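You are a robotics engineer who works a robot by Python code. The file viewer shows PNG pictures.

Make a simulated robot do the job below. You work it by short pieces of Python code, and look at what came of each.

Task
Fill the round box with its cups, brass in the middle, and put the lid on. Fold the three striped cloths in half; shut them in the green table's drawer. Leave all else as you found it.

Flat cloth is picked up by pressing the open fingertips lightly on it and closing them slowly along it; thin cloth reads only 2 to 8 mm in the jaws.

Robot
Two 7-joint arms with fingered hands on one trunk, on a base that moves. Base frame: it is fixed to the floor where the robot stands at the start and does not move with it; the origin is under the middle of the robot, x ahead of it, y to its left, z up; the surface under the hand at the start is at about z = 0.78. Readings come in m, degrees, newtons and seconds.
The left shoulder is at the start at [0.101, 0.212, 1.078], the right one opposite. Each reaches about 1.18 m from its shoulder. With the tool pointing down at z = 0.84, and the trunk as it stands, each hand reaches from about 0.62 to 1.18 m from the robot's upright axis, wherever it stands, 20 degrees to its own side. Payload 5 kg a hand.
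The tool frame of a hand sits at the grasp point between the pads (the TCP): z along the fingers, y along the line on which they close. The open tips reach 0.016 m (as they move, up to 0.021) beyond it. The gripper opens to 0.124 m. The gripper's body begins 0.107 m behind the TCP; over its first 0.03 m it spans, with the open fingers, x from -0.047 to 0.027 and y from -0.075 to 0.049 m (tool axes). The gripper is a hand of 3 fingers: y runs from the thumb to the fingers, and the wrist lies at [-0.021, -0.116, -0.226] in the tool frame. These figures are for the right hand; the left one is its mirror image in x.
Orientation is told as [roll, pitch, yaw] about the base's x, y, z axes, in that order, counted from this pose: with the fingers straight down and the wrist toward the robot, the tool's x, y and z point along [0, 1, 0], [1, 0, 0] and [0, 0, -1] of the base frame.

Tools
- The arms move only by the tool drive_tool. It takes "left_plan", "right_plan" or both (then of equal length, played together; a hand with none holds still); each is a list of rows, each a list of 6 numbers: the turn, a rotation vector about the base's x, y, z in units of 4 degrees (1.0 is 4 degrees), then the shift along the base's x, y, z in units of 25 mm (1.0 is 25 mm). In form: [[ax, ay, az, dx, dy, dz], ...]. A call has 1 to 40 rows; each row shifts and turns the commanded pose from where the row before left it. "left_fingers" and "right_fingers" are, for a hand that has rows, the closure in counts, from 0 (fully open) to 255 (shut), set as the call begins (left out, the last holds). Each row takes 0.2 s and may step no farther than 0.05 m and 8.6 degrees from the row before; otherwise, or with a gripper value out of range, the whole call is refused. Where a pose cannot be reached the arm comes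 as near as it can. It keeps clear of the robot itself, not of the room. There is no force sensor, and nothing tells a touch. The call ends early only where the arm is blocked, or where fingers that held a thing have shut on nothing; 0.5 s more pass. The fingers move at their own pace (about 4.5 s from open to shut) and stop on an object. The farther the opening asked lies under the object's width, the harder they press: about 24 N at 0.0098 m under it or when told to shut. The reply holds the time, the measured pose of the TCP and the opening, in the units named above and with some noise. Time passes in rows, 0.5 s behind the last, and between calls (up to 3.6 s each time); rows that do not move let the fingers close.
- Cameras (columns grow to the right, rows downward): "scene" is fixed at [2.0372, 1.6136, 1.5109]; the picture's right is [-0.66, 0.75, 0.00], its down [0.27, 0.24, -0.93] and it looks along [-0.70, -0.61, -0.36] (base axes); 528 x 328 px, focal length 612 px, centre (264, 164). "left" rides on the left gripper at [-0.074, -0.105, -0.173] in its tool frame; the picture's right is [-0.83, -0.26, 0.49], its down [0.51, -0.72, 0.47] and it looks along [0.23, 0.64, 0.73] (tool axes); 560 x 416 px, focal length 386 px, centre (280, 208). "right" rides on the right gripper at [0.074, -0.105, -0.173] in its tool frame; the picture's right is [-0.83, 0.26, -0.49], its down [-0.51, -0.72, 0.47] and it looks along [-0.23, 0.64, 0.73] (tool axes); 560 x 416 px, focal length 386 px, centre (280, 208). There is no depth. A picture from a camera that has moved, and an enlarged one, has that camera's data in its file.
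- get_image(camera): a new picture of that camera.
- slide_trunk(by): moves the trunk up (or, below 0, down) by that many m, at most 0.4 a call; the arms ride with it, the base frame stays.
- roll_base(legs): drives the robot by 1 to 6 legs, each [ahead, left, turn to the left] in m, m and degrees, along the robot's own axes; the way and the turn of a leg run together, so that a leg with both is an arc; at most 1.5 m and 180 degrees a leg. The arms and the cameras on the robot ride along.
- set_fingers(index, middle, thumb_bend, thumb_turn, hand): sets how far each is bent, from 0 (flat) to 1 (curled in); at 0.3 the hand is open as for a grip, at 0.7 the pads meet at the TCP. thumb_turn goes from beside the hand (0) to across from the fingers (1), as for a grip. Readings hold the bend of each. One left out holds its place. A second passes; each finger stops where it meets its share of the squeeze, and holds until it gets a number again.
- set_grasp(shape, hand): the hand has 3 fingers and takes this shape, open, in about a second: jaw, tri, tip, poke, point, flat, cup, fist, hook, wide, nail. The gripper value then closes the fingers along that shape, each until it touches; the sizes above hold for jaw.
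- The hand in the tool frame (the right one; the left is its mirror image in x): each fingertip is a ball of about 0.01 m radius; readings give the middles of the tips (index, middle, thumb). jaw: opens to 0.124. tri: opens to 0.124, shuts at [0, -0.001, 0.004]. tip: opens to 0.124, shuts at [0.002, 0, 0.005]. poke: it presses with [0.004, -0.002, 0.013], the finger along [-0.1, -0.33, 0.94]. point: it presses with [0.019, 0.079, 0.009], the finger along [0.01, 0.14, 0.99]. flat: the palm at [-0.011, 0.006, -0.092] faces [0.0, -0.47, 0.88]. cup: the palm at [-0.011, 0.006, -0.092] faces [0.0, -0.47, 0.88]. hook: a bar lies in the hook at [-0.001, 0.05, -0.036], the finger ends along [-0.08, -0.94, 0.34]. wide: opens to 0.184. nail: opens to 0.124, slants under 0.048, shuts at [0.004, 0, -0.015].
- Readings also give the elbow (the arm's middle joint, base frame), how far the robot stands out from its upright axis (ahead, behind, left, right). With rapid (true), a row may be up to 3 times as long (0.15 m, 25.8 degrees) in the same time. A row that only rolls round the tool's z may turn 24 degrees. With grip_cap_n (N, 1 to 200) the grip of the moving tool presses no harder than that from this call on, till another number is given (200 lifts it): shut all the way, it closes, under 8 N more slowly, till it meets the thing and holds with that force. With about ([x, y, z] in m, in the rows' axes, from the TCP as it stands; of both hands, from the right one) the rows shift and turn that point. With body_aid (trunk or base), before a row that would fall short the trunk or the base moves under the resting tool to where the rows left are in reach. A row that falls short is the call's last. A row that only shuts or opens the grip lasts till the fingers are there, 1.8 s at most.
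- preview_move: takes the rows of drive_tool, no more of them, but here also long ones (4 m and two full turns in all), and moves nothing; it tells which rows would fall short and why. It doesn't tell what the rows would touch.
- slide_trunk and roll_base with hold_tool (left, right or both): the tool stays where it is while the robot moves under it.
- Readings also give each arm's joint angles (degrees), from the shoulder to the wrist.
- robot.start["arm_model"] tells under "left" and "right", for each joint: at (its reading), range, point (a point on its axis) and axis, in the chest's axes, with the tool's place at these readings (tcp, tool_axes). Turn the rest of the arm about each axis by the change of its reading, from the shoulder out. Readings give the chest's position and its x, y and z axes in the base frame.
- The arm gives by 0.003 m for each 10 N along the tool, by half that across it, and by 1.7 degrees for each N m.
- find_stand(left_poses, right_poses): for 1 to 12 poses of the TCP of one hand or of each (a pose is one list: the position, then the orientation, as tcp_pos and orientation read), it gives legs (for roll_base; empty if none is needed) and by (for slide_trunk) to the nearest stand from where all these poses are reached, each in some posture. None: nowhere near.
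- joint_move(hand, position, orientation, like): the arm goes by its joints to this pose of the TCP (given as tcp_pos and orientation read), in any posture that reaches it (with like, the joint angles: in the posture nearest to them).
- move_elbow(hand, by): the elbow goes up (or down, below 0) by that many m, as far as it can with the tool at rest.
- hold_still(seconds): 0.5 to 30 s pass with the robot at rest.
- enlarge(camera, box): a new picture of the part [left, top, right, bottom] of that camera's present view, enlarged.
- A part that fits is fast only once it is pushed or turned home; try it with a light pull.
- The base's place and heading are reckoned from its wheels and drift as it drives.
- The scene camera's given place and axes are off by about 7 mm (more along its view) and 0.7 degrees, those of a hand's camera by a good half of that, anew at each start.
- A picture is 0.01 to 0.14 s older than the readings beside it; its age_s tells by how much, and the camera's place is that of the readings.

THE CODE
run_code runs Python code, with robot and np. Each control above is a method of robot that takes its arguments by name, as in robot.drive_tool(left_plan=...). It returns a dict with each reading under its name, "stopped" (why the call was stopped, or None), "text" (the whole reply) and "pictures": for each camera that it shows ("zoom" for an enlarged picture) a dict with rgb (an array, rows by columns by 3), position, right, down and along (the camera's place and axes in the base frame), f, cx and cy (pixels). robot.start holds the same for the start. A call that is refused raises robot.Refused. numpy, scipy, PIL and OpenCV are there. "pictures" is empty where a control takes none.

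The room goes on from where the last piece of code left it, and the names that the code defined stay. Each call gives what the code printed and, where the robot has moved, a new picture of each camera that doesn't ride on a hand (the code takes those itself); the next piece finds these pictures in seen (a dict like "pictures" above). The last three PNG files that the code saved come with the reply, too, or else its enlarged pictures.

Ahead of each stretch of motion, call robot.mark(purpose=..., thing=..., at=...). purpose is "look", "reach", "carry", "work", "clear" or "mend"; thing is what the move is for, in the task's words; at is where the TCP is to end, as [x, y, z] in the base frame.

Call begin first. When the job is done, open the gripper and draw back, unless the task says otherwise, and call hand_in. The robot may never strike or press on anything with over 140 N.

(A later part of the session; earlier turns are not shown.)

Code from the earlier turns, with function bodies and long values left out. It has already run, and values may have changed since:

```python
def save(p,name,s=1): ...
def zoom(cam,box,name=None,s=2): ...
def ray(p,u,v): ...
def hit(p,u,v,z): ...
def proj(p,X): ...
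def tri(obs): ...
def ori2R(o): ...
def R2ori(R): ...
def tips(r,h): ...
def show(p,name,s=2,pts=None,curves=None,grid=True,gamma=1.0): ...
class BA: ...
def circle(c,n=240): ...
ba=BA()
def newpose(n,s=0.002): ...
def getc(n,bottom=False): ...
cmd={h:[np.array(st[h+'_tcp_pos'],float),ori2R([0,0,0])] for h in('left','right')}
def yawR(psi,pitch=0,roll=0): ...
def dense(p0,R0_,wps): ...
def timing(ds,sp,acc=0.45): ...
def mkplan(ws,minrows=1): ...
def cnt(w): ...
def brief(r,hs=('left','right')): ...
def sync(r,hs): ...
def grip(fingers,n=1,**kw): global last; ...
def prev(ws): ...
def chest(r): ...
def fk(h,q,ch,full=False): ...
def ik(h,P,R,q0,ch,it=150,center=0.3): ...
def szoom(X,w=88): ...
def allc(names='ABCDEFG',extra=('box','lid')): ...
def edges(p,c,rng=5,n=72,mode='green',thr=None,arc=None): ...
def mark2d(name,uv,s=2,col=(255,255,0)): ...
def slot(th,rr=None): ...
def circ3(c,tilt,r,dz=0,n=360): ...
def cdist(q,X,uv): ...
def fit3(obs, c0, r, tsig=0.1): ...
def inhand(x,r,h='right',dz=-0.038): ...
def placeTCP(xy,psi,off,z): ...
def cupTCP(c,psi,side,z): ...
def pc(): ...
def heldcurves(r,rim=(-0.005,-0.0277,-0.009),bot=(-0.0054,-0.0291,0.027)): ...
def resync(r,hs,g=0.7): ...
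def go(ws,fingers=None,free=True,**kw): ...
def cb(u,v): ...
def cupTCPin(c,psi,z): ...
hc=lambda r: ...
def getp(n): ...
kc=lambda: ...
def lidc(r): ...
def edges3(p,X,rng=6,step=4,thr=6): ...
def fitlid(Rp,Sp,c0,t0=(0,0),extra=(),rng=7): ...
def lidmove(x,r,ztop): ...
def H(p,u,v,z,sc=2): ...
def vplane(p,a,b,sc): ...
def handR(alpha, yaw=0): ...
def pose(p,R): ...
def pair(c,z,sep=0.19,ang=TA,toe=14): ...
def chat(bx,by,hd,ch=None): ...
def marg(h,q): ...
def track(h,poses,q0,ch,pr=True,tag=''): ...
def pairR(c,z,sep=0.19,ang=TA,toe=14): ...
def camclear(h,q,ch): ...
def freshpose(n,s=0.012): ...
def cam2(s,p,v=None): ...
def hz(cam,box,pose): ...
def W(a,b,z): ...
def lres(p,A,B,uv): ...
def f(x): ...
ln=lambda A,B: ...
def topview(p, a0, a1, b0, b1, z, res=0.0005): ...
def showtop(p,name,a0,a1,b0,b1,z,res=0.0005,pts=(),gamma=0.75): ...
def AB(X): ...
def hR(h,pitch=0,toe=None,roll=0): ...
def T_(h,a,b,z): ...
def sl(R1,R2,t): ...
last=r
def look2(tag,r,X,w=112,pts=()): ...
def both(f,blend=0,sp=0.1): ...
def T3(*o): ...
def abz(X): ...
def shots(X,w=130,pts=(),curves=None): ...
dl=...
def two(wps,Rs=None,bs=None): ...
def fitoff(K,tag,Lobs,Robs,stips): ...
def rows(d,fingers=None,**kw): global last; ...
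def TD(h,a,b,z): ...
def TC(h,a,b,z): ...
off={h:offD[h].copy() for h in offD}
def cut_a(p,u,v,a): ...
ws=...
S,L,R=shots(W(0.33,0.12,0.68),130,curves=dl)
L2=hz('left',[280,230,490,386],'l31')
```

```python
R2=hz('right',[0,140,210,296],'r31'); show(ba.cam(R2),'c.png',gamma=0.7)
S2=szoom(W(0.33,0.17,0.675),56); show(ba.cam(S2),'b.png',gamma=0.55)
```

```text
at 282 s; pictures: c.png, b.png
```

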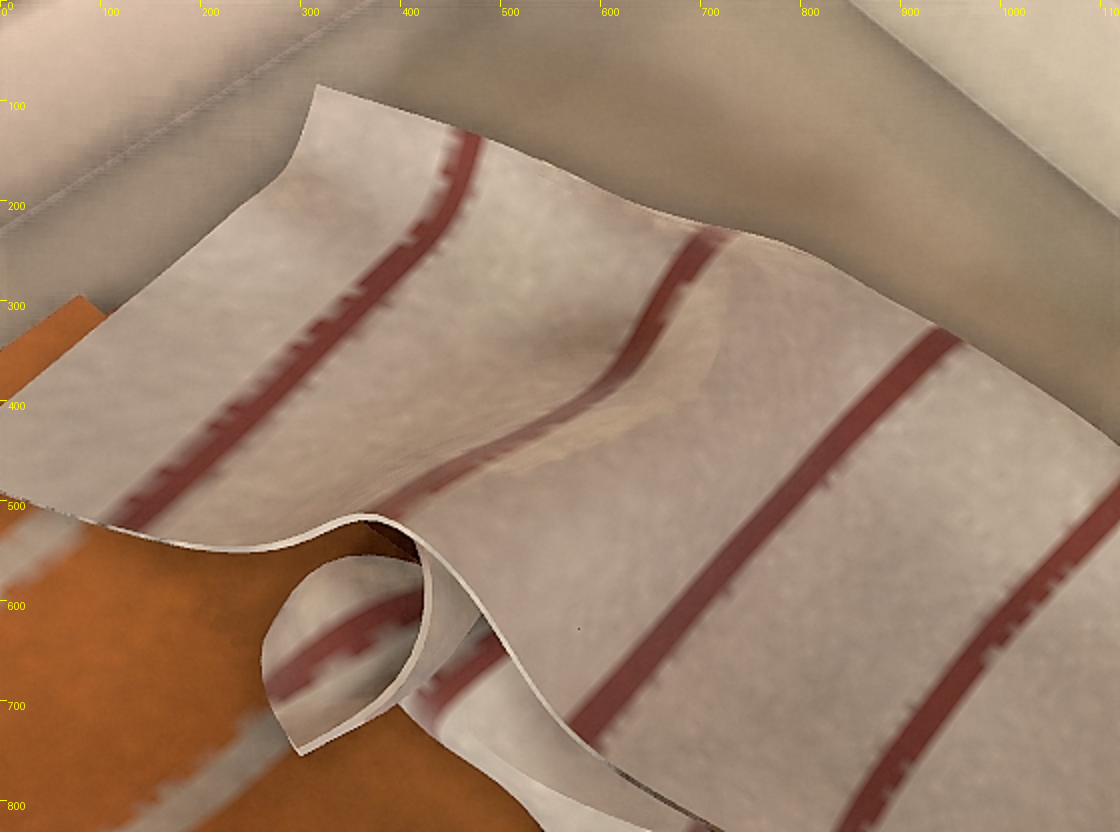

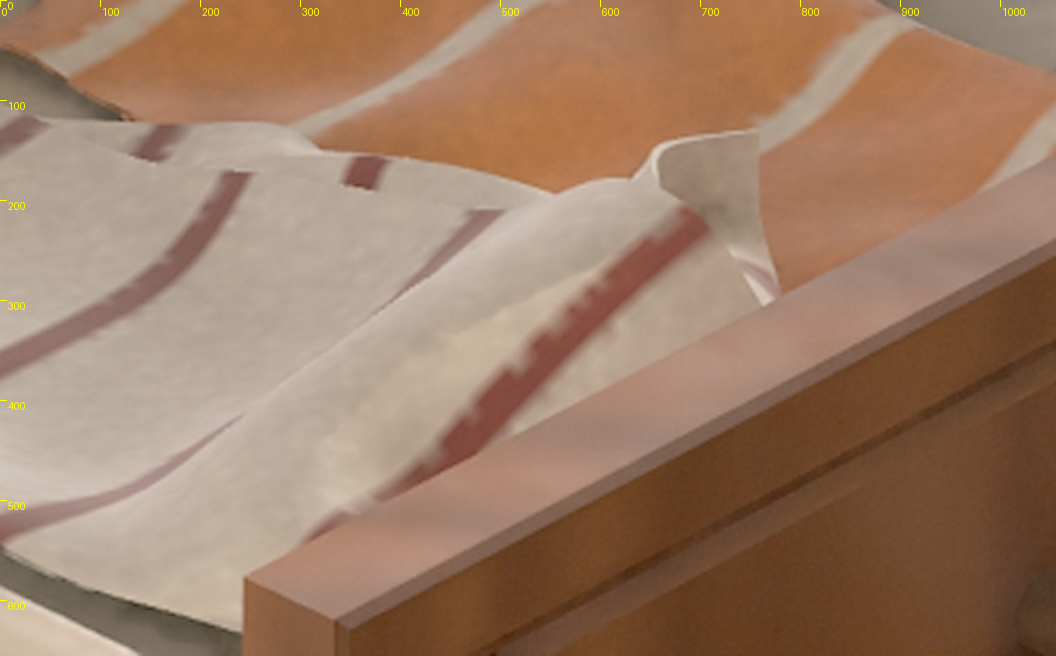

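```python
for nm,ob in {'corner':[(L2,747,533),(R2,300,755),(S2,757,130)],
  'hem@s1 (dog-ear)':[(L2,660,560),(R2,272,690),(S2,772,275)],
  'side edge bend':[(L2,690,430),(R2,405,675),(S2,660,150)],
  'side edge in':[(L2,600,390),(R2,428,580)],
  'top hem s2':[(L2,520,415),(R2,392,517),(S2,490,210)],
  'top hem s1':[(L2,468,650),(R2,120,528),(S2,695,215)],
  'top hem s3':[(L2,770,295),(R2,587,737),(S2,237,172)],
  'bot hem s2':[(L2,715,440),(R2,425,715),(S2,372,157)],
  'bot hem s3':[(L2,975,285),(S2,168,125)],
  'fold s1':[(L2,140,290),(R2,470,133),(S2,320,535)],
  'fold L':[(L2,75,405),(R2,317,87)],
  'fold s2':[(L2,268,97),(R2,712,230),(S2,0,535)],
  'top corner L':[(L2,380,788),(R,-22,455)],
  'orange corner':[(L2,237,637),(R2,80,295)]}.items():
    X,e=T3(*ob); print(nm,abz(X),e)
```

```text
corner [0.2744 0.1646 0.686 ] [1.8 2.2 0.8]
hem@s1 (dog-ear) [0.285  0.1786 0.6695] [2.6 2.3 0.5]
side edge bend [0.2925 0.1615 0.688 ] [1.8 1.5 0.4]
side edge in [0.3126 0.1717 0.6735] [0.4 0.4]
top hem s2 [0.3178 0.1745 0.6882] [11.6  8.5 19.8]
top hem s1 [0.2925 0.2002 0.6888] [15.6  9.3 24.2]
top hem s3 [0.3161 0.1266 0.6736] [13.6 12.  25.3]
bot hem s2 [0.3016 0.147  0.6791] [16.7 12.2 28.7]
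bot hem s3 [0.3055 0.0945 0.666 ] [20.2 20.2]
fold s1 [0.3931 0.2196 0.6775] [16.4 12.2 28.2]
fold L [0.3954 0.2683 0.6366] [0.7 0.7]
fold s2 [0.4173 0.1777 0.6676] [15.2 14.2 29.1]
top corner L [0.2972 0.2543 0.6233] [0.3 0.3]
orange corner [0.3345 0.2631 0.6297] [0.3 0.3]
at 282 s; pictures: none, as the robot has not moved
```

```python
for nm,ob in {'top hem s2':[(L2,520,415),(R2,392,517),(S2,695,215)],'top hem s3':[(L2,770,295),(R2,587,737),(S2,490,210)],'bot hem s3':[(L2,975,285),(S2,372,157)]}.items():
    X,e=T3(*ob); print(nm,abz(X),e)
RP=hR('left',0,toe=85,roll=12)
poses=[(TD('left',0.285,0.19,0.80),sl(cmd['left'][1],RP,0.5)),(TD('left',0.288,0.172,0.73),RP),(TD('left',0.288,0.172,0.686),RP),(TD('left',0.282,0.217,0.68),RP)]
_=track('left',poses,last['left_joint angles'],chest(last))
_=prev({'left':[(p,R_) for p,R_ in poses],'right':[(TD('right',0.24,-0.05,0.875),None),(TD('right',0.21,-0.12,0.88),None),(TD('right',0.21,-0.12,0.88),None),(TD('right',0.21,-0.12,0.88),None)]})
```

```text
top hem s2 [0.3099 0.182  0.6908] [2.3 2.9 1. ]
top hem s3 [0.307  0.137  0.6744] [2.  2.6 1.3]
bot hem s3 [0.2947 0.1079 0.6671] [4. 4.]
   left [0.76 0.7  0.8 ] [103  58 -80 108  76 -55  -1] e0.000 0 m35:j4 elbow [0.4  1.09 1.07]
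   left [0.77 0.68 0.73] [100  48 -81  95  92 -65 -47] e0.000 0 m49:j4 elbow [0.45 1.04 1.04]
   left [0.77 0.68 0.69] [ 95  47 -79  92  90 -63 -49] e0.000 0 m51:j6 elbow [0.45 1.03 1.01]
   left [0.76 0.73 0.68] [ 93  50 -76  92  91 -64 -54] e0.000 0 m50:j6 elbow [0.43 1.05 1.01]
every row is in reach
left fingertips at the last pose, as now bent (base frame): [[0.755, 0.704, 0.673], [0.778, 0.706, 0.673], [0.761, 0.752, 0.684]]
right fingertips at the last pose, as now bent (base frame): [[0.692, 0.404, 0.876], [0.695, 0.38, 0.876], [0.644, 0.39, 0.876]]
at 282 s; pictures: scene
```

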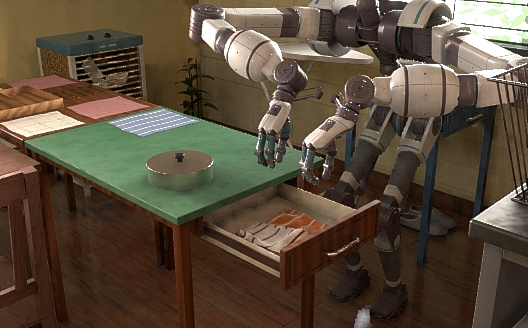

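```python
robot.mark(purpose='mend',thing='cream striped cloth (its curled-up lower corner)',at=list(TD('left',0.288,0.172,0.686)))
r=robot.set_grasp(shape='tip',hand='left'); last=r
print(r['left_fingertips'],r['left_bend'],r['left_opening'])
ws={'left':[(TD('left',0.283,0.195,0.82),sl(cmd['left'][1],RP,0.6),0.03,0.2),(TD('left',0.287,0.172,0.725),RP,0,0.12)],
    'right':[(TD('right',0.235,-0.06,0.875),None,0.03,0.2),(TD('right',0.21,-0.12,0.88),None,0,0.12)]}
r=go(ws,{'left':cnt(0.036)},minrows=16)
print(r['left_fingertips'],r['left_bend'],r['left_opening'],[abz(t+off['left']) for t in tips(r,'left')])
CORN=W(0.2744,0.1646,0.686)
S,L,R=shots(W(0.29,0.17,0.70),70,pts=[CORN,W(0.285,0.1786,0.6695),W(0.3099,0.182,0.6908)]+list(tips(r,'left')+off['left']),curves=dl)
```

```text
[[-0.0012, 0.0701, 0.0027], [0.0126, -0.0049, -0.0523], [0.0003, -0.0718, 0.0024]] [0.31, 0.91, 0.3, 0.97] 0.123
left pos [0.764, 0.6823, 0.7278] ori [1.2, 11.9, -88.5] open 0.036 err [-0.4  1.1  0.1] q [107.2, 48.9, -92.0, 94.8, 96.9, -58.8, -48.2]
right pos [0.6688, 0.3931, 0.8807] ori [0.0, -1.0, 6.5] open 0.027 err [-0.3  0.7  0.4] q [131.1, 50.1, -108.8, 133.0, -133.1, 71.2, -93.5]
t 286.7 stopped None
[[-0.0015, 0.028, 0.0047], [0.0128, -0.0045, -0.0571], [-0.0007, -0.0286, 0.004]] [0.58, 0.93, 0.59, 1.0] 0.036 [array([0.2875, 0.1466, 0.7147]), array([0.2987, 0.1667, 0.7822]), array([0.2833, 0.2017, 0.7271])]
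at 287 s; pictures: scene, b.png, a.png, c.png
```

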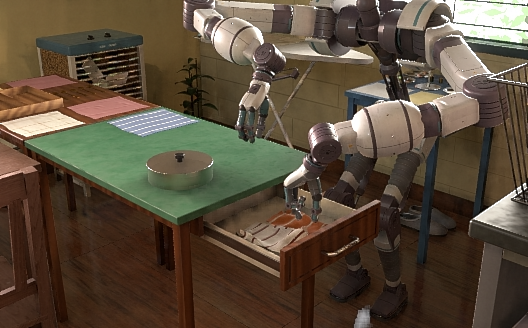

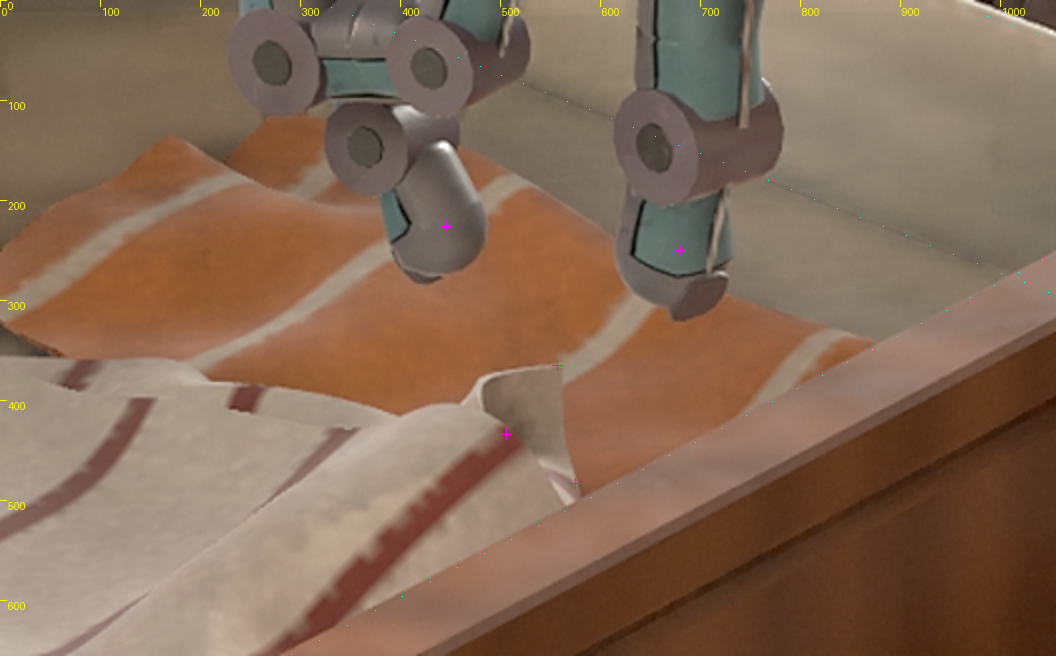

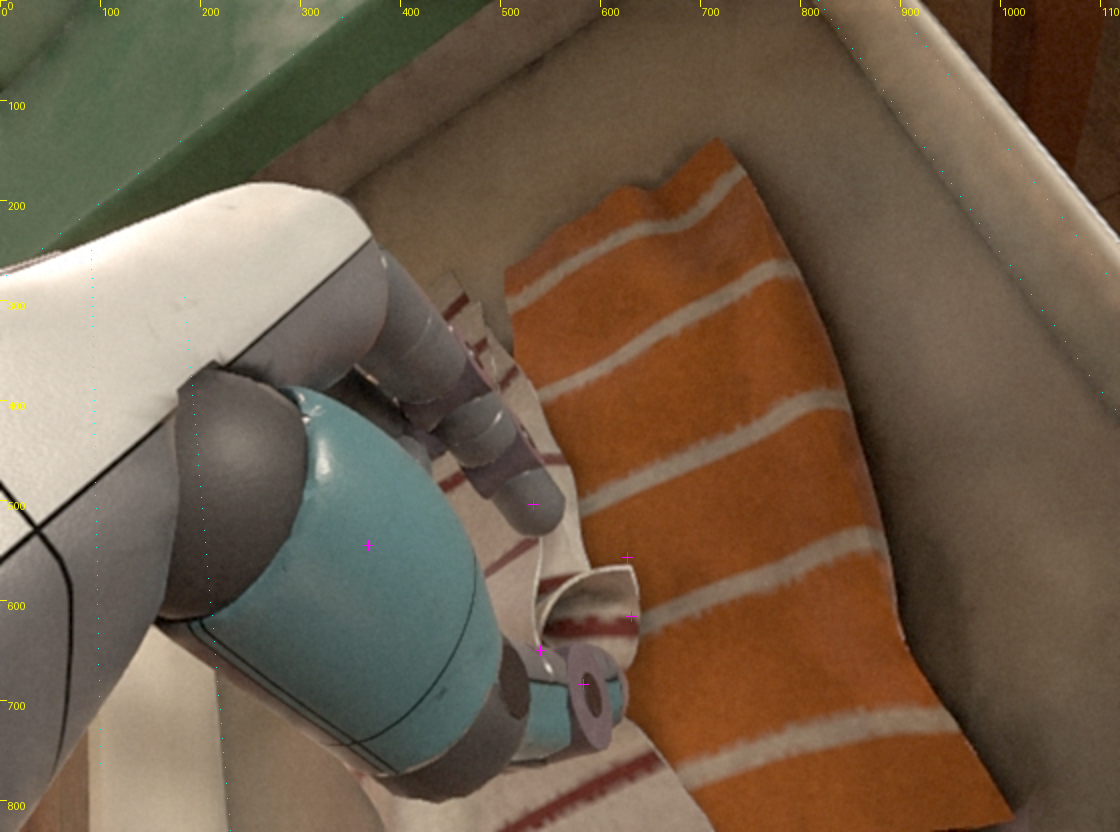

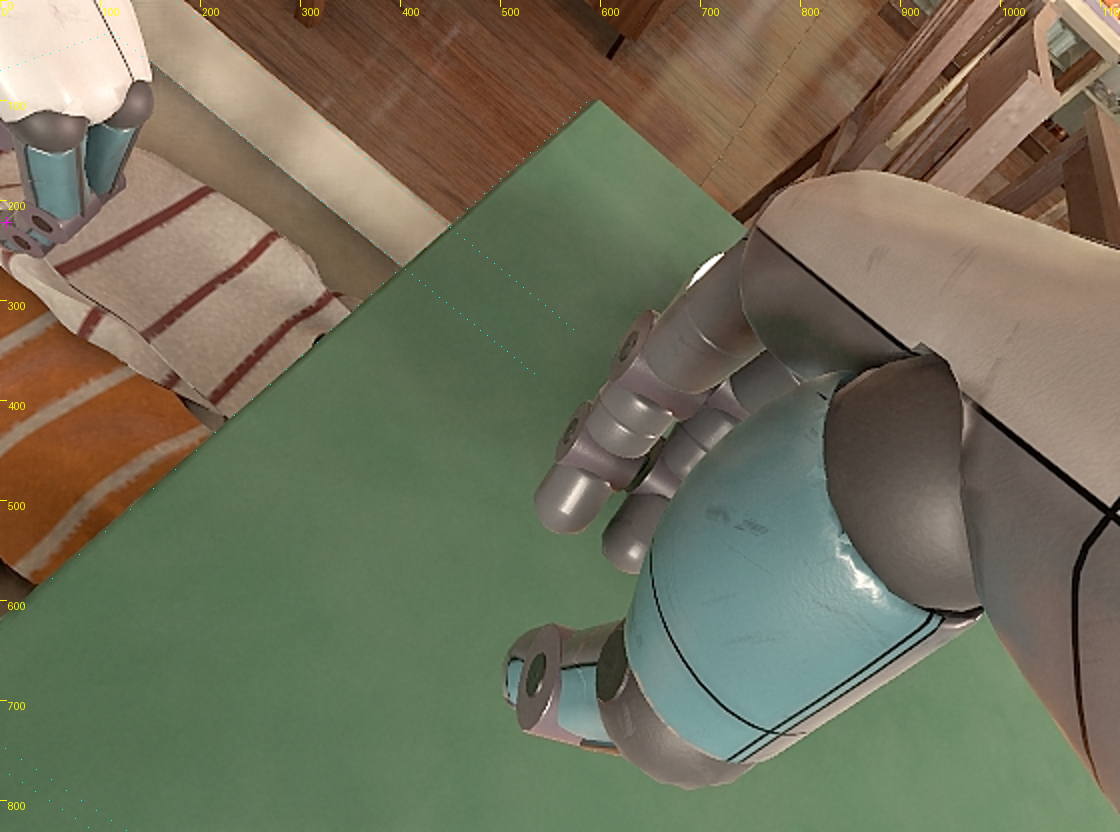

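```python
X,e=T3((L,631,567),(S,557,365)); print(abz(X),e)
X,e=T3((L,637,628),(S,570,480)); print(abz(X),e)
r=go({'left':[(TD('left',0.2885,0.1735,0.6865),None,0,0.06)]})
print([abz(t+off['left']) for t in tips(r,'left')])
r=grip({'left':255})
print(r['left_bend'])
S=szoom(W(0.29,0.17,0.69),70); show(ba.cam(S),'b.png',gamma=0.6)
L=hz('left',[180,220,420,398],'l31'); show(ba.cam(L),'a.png',gamma=0.7)
```

```text
[0.275  0.1667 0.6864] [1.5 1.5]
[0.2856 0.1807 0.6701] [2.4 2.4]
left pos [0.7656, 0.6829, 0.6891] ori [1.2, 12.0, -88.4] open 0.036 err [-0.4  0.3 -0.1] q [104.1, 47.7, -92.0, 92.3, 95.6, -56.8, -49.8]
t 288.1 stopped None
[array([0.2896, 0.1485, 0.6762]), array([0.3003, 0.1673, 0.7434]), array([0.2848, 0.2024, 0.6884])]
left pos [0.7657, 0.6829, 0.6893] ori [1.2, 12.0, -88.4] open 0.0 err [-0.   0.1  0.2] q [104.2, 47.7, -92.0, 92.3, 95.6, -56.8, -49.8]
t 290.0 stopped None
 tips [[-0.0036, 0.0084, 0.006], [0.0128, -0.0045, -0.0571], [0.0003, -0.009, 0.0054]]
[0.65, 0.93, 0.7, 1.0]
at 291 s; pictures: scene, b.png, a.png
```

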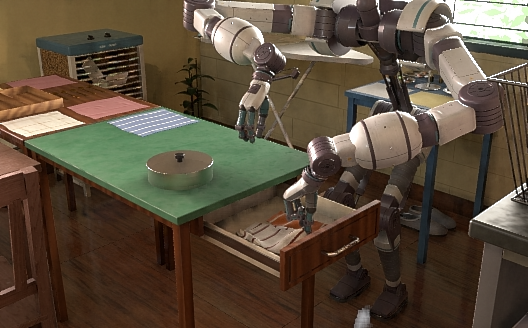

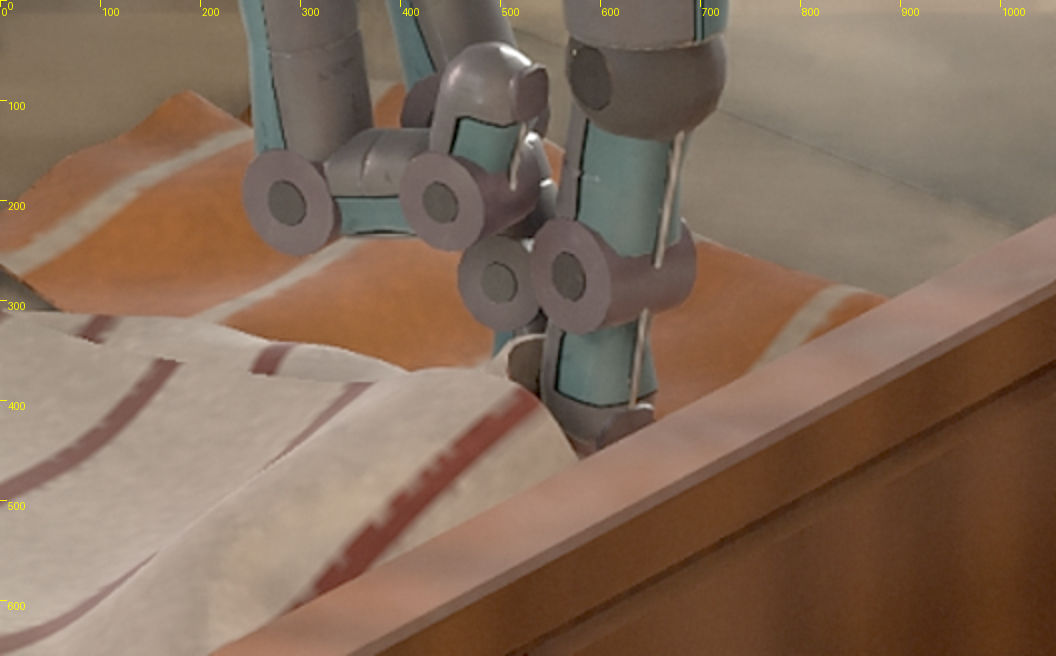

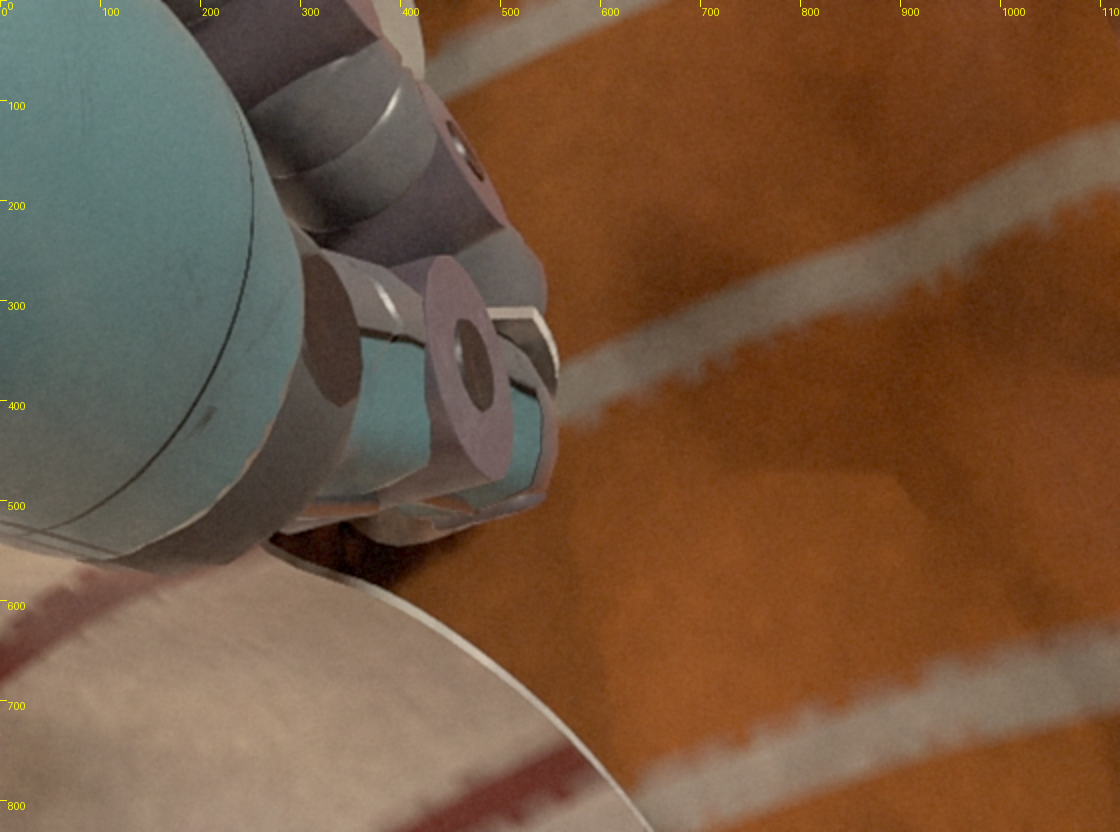

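```python
robot.mark(purpose='mend',thing='cream striped cloth (draw its lower corner out flat)',at=list(TD('left',0.279,0.224,0.683)))
r=go({'left':[(TD('left',0.280,0.195,0.687),None,0.01,0.04),(TD('left',0.279,0.224,0.683),None,0,0.04)]},post=1)
print(r['left_fingertips'],r['left_bend'])
S,L,R=shots(W(0.31,0.15,0.69),90)
```

```text
left pos [0.7597, 0.7339, 0.6858] ori [1.2, 11.9, -88.5] open 0.0 err [-0.   0.3  0.1] q [103.4, 51.9, -91.7, 92.1, 97.9, -57.1, -55.0]
t 292.4 stopped None
[[-0.004, 0.0046, 0.0047], [0.0124, -0.0029, -0.071], [0.0023, -0.0088, 0.0048]] [0.68, 1.0, 0.7, 1.0]
at 293 s; pictures: scene, b.png, a.png, c.png
```

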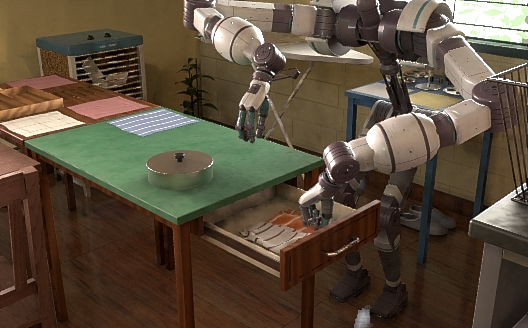

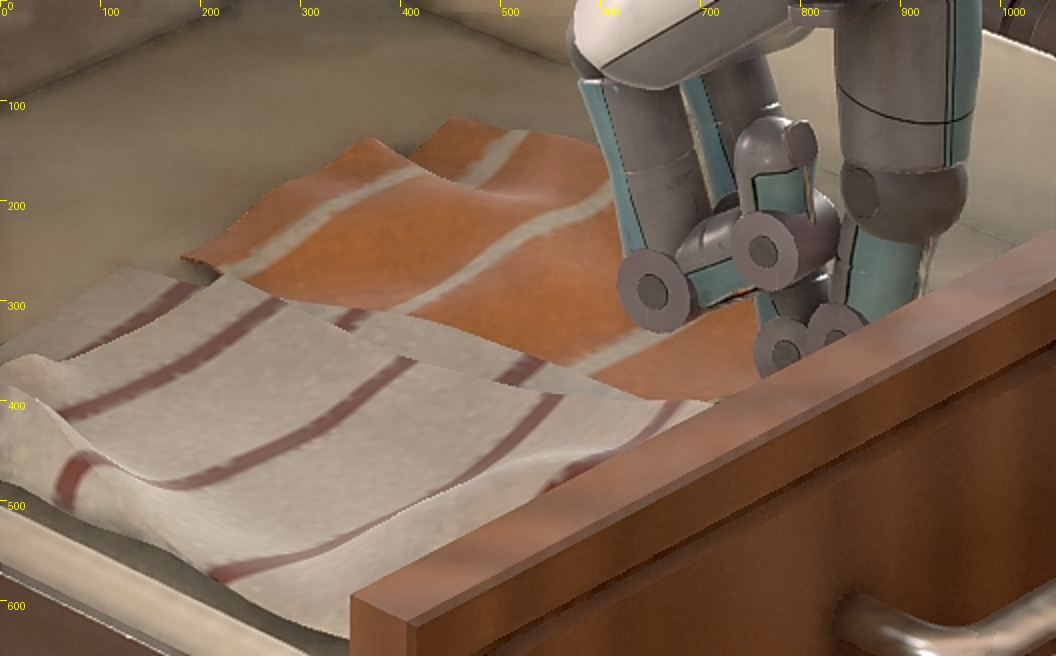

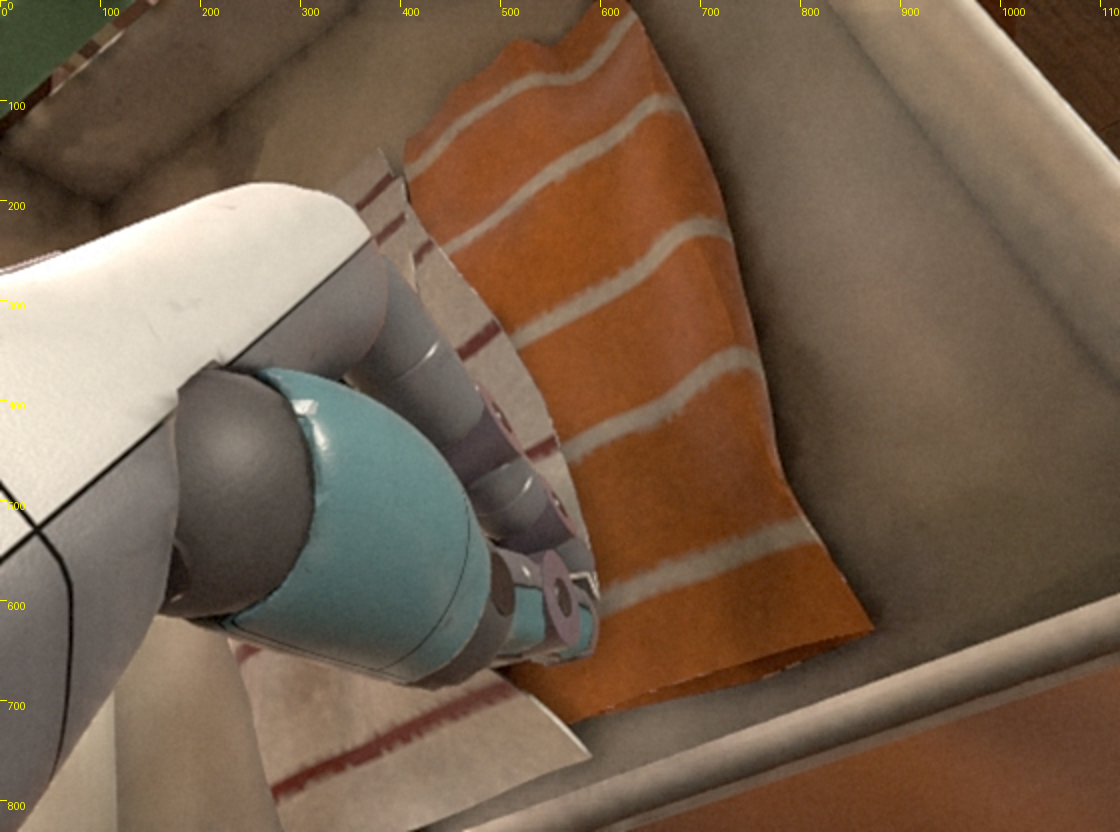

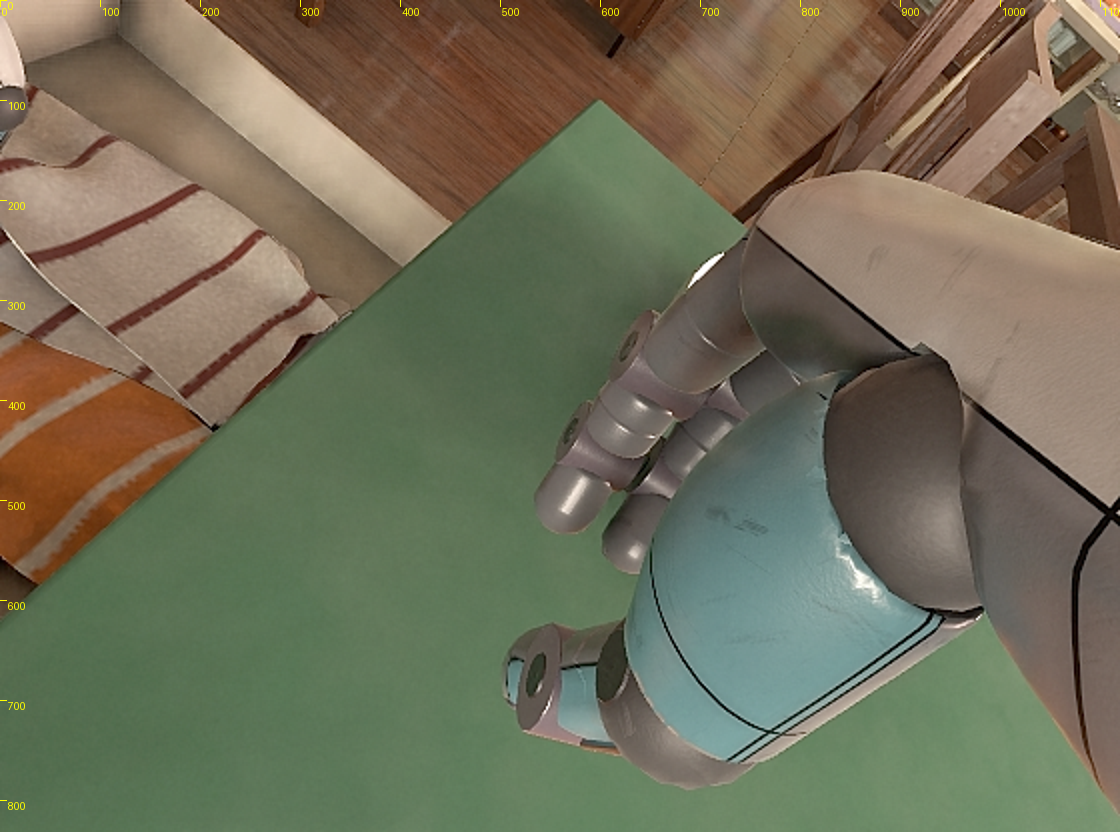

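```python
robot.mark(purpose='clear',thing='cream striped cloth (let go of the corner)',at=list(TD('left',0.255,0.17,0.86)))
r=grip({'left':cnt(0.018)})
r=go({'left':[(TD('left',0.272,0.221,0.75),None,0.03,0.1),(TD('left',0.255,0.17,0.86),hR('left',-0.8,toe=45),0,0.2)]},post=1)
S,L,R=shots(W(0.31,0.15,0.69),110)
showtop(L,'c.png',0.15,0.48,-0.04,0.29,0.664)
```

```text
left pos [0.7597, 0.7338, 0.6857] ori [1.2, 12.0, -88.5] open 0.0188 err [-0.  -0.  -0.1] q [103.5, 51.9, -91.8, 92.2, 97.8, -57.1, -54.9]
t 293.8 stopped None
 tips [[-0.002, 0.019, 0.005], [0.0127, -0.0049, -0.0572], [0.0001, -0.0208, 0.0034]]
left pos [0.7322, 0.6803, 0.8623] ori [0.5, -0.7, -48.9] open 0.0192 err [-0.2 -1.  -0.4] q [111.8, 62.9, -87.3, 116.2, 78.5, -48.7, 6.4]
t 296.6 stopped None
at 297 s; pictures: scene, b.png, a.png, c.png
```

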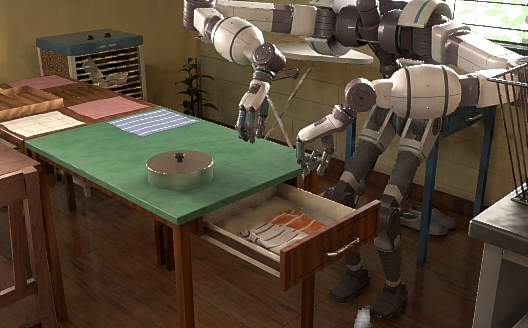

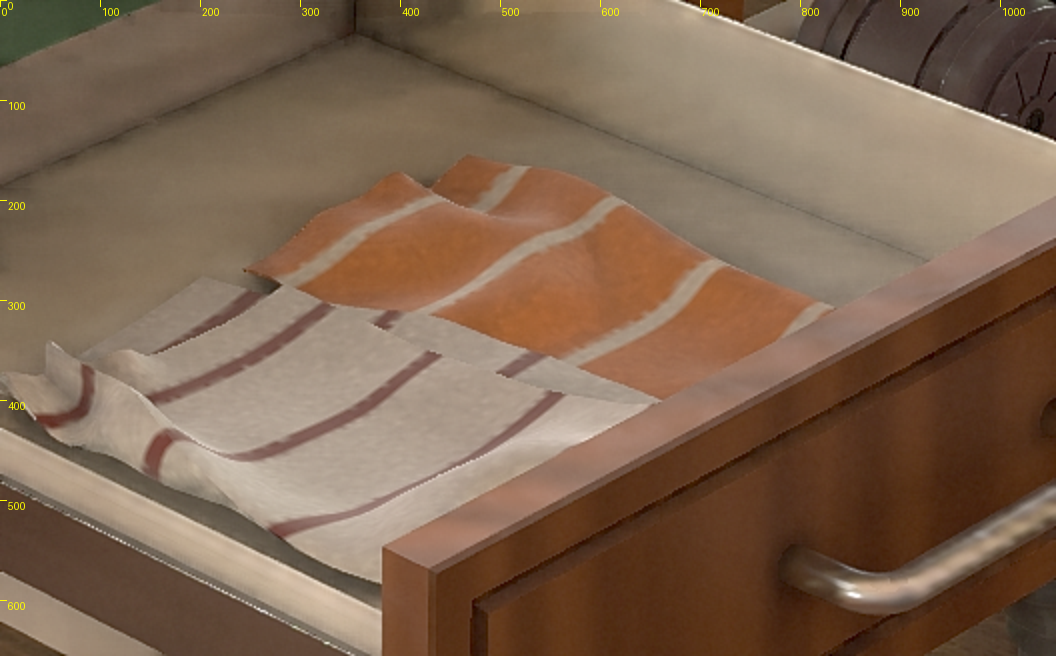

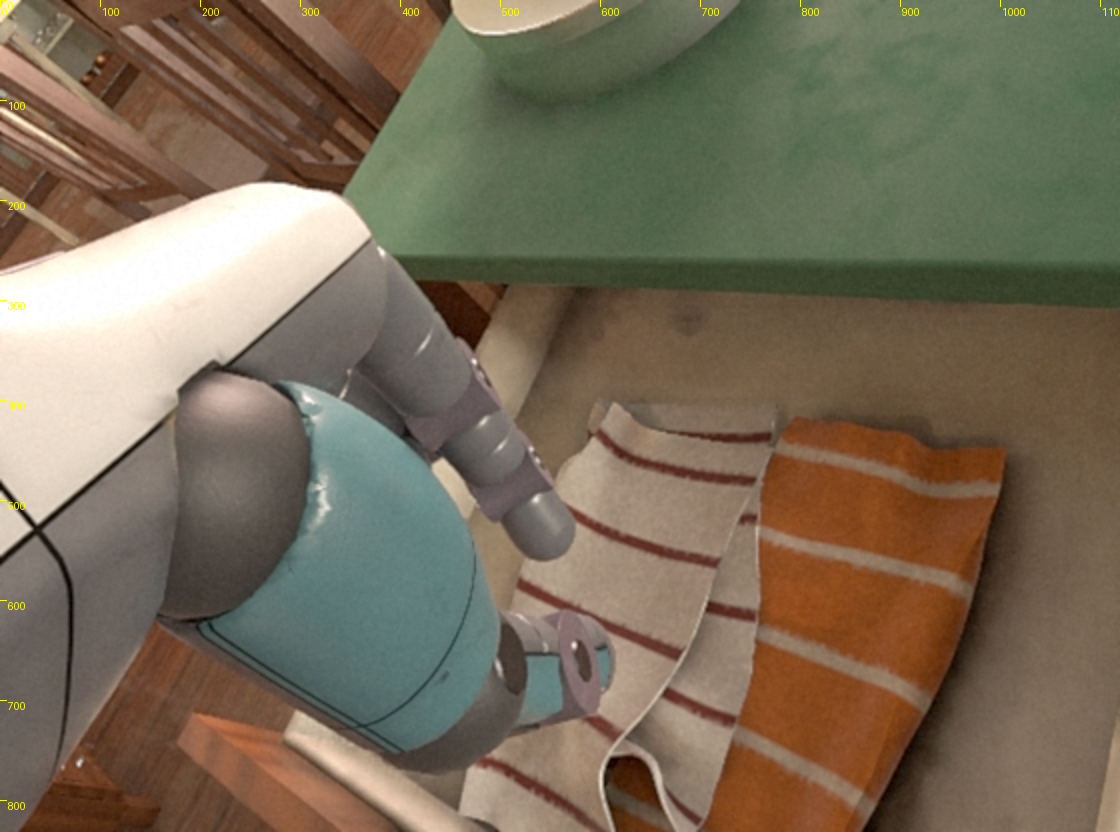

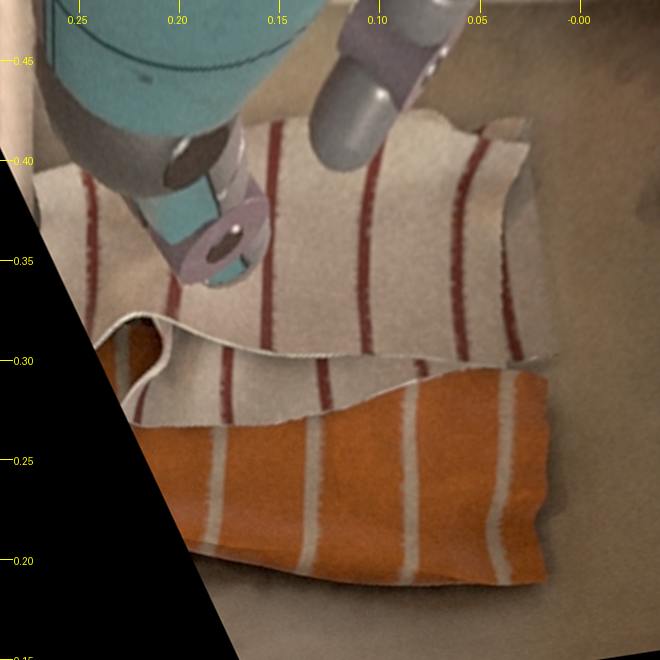

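```python
L2=hz('left',[240,260,450,416],'l31'); show(ba.cam(L2),'a.png',gamma=0.7)
R2=hz('right',[0,30,180,164],'r31'); show(ba.cam(R2),'c.png',gamma=0.7)
S2=szoom(W(0.32,0.16,0.675),56); show(ba.cam(S2),'b.png',gamma=0.55)
RQ=hR('left',-28,toe=5)
poses=[(TD('left',0.28,0.19,0.78),RQ),(TD('left',0.31,0.19,0.684),RQ),(TD('left',0.29,0.18,0.71),RQ),(TD('left',0.275,0.17,0.684),RQ)]
_=track('left',poses,last['left_joint angles'],chest(last))
```

```text
left [0.76 0.7  0.78] [ 78  62 -72 126  -3 -56  78] e0.000 0 m18:j4 elbow [0.32 1.11 0.99]
   left [0.79 0.7  0.69] [ 71  56 -71 114 -12 -49  81] e0.000 0 m29:j4 elbow [0.33 1.09 0.94]
   left [0.77 0.69 0.71] [ 70  57 -69 119 -10 -53  79] e0.000 0 m24:j4 elbow [0.32 1.09 0.94]
   left [0.75 0.68 0.69] [ 66  56 -68 119 -14 -53  79] e0.000 0 m25:j4 elbow [0.31 1.08 0.92]
at 297 s; pictures: a.png, c.png, b.png
```

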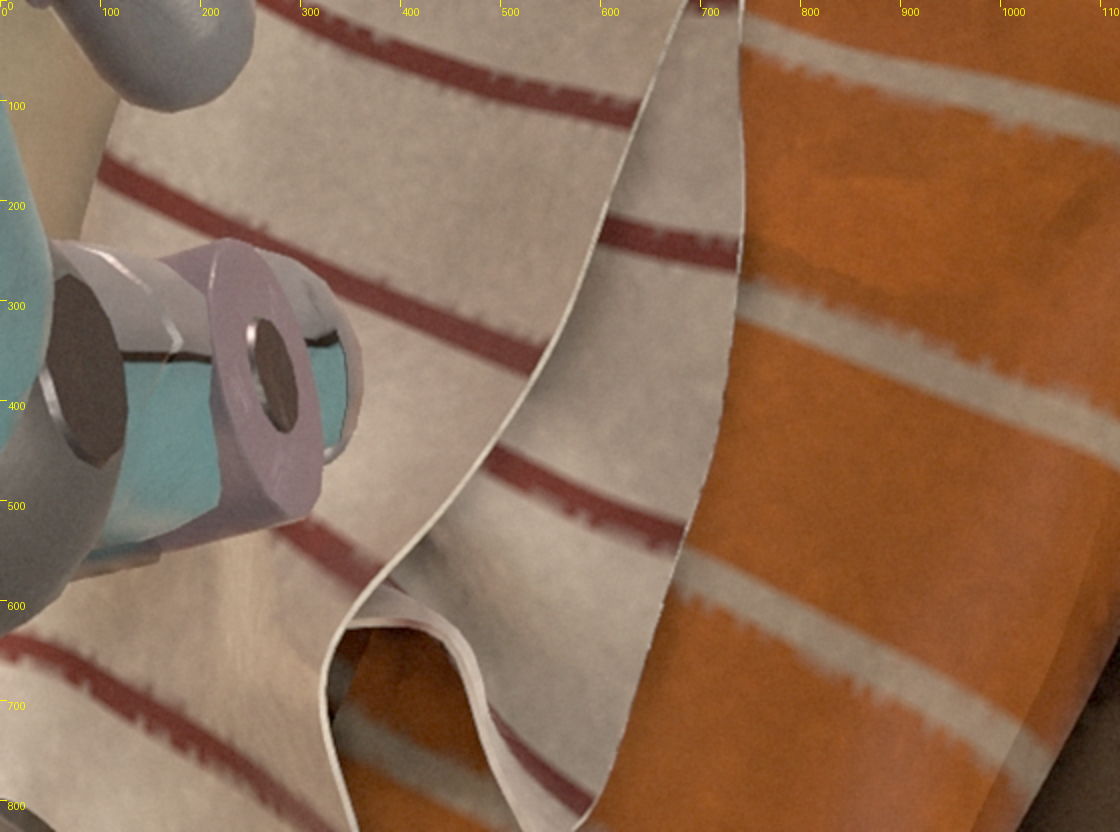

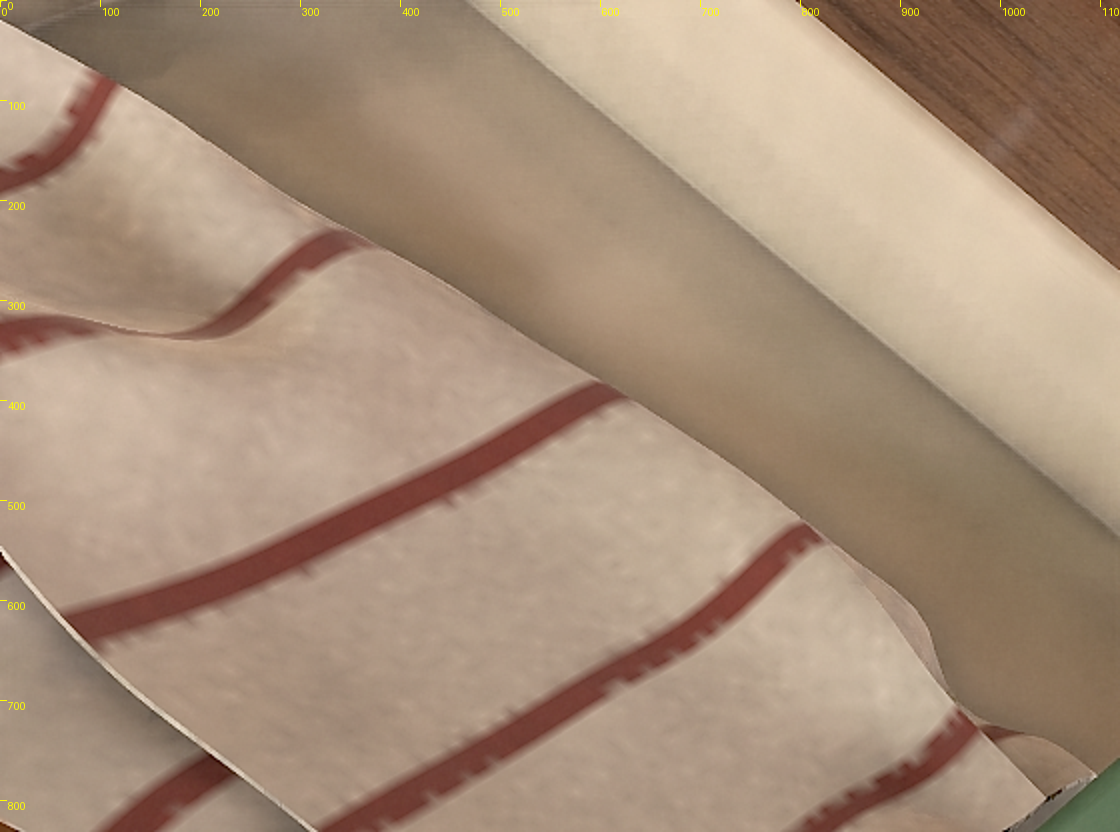

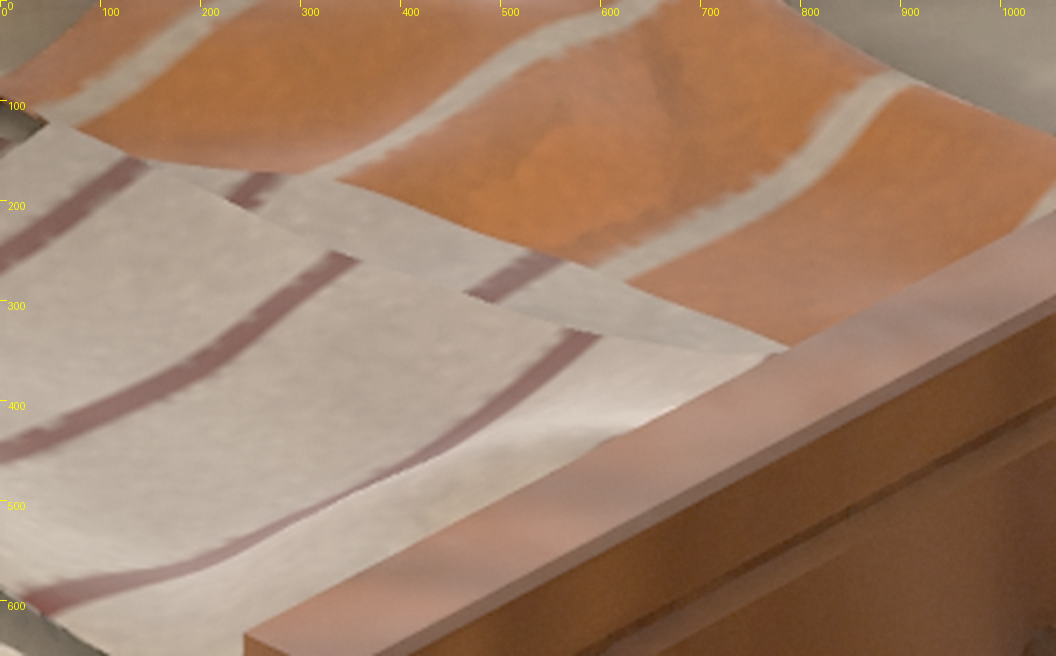

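```python
for nm,ob in {'top s2':[(L2,375,578),(S2,785,353)],'top s3':[(L2,540,362),(S2,585,331),(R2,80,630)],'top s4':[(L2,634,116),(S2,345,256)],'bot s3':[(L2,738,255),(S2,547,255)],'bot s4':[(L,757,518),(S2,268,173)]}.items():
    X,e=T3(*ob); print(nm,abz(X),e)
for z in (0.664,0.67,0.68,0.69):
    print(z,'bot s2',abz(H(L2,683,537,z)),'bot s1',abz(H(L2,592,805,z)),'edge',abz(H(L2,470,650,z)),'arch',abz(H(L2,322,690,z)))
```

```text
top s2 [0.31   0.2026 0.6844] [0.7 0.7]
top s3 [0.303  0.155  0.6669] [1.9 1.  1.9]
top s4 [0.304  0.106  0.6635] [0.4 0.4]
bot s3 [0.2767 0.1248 0.6603] [0.5 0.5]
bot s4 [0.2918 0.0775 0.6638] [0. 0.]
0.664 bot s2 [0.2679 0.1755 0.664 ] bot s1 [0.268  0.2211 0.664 ] edge [0.2978 0.2078 0.664 ] arch [0.3223 0.2255 0.664 ]
0.67 bot s2 [0.2656 0.1758 0.67  ] bot s1 [0.2657 0.2206 0.67  ] edge [0.295  0.2075 0.67  ] arch [0.3191 0.2249 0.67  ]
0.68 bot s2 [0.2617 0.1761 0.68  ] bot s1 [0.2618 0.2197 0.68  ] edge [0.2904 0.207  0.68  ] arch [0.3138 0.2239 0.68  ]
0.69 bot s2 [0.2579 0.1765 0.69  ] bot s1 [0.258  0.2189 0.69  ] edge [0.2857 0.2065 0.69  ] arch [0.3084 0.223  0.69  ]
at 297 s; pictures: none, as the robot has not moved
```

```python
RQ=hR('left',-28,toe=5,roll=9)
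robot.mark(purpose='mend',thing='cream striped cloth (top hem at the left, to match the lower hem)',at=list(TD('left',0.319,0.231,0.685)))
ws={'left':[(TD('left',0.285,0.205,0.80),sl(cmd['left'][1],RQ,0.65),0.03,0.2),(TD('left',0.305,0.229,0.735),RQ,0,0.12)]}
pr=prev({'left':ws['left']+[(TD('left',0.319,0.231,0.685),None),(TD('left',0.28,0.21,0.685),None)]})
if 'every row is in reach' in pr['text']:
    r=go(ws,{'left':cnt(0.04)},post=1)
    print(r['left_elbow'],[abz(t+off['left']) for t in tips(r,'left')])
    S,L,R=shots(W(0.26,0.2,0.74),150,curves=dl,pts=[W(0.31,0.2026,0.6844),W(0.303,0.155,0.6669),W(0.2767,0.1248,0.6603)]+list(tips(r,'left')+off['left']))
```

```text
every row is in reach
left fingertips at the last pose, as now bent (base frame): [[0.779, 0.714, 0.692], [0.73, 0.727, 0.738], [0.745, 0.724, 0.676]]
left pos [0.7858, 0.7373, 0.7381] ori [12.8, -26.6, -14.3] open 0.0392 err [-0.2  0.3  0.4] q [82.9, 61.6, -80.6, 119.1, -6.8, -54.5, 75.4]
t 299.1 stopped None
[0.338, 1.1111, 1.003] [array([0.3331, 0.2242, 0.7444]), array([0.2754, 0.2344, 0.7857]), array([0.28  , 0.2339, 0.7184])]
at 299 s; pictures: scene, b.png, a.png, c.png
```

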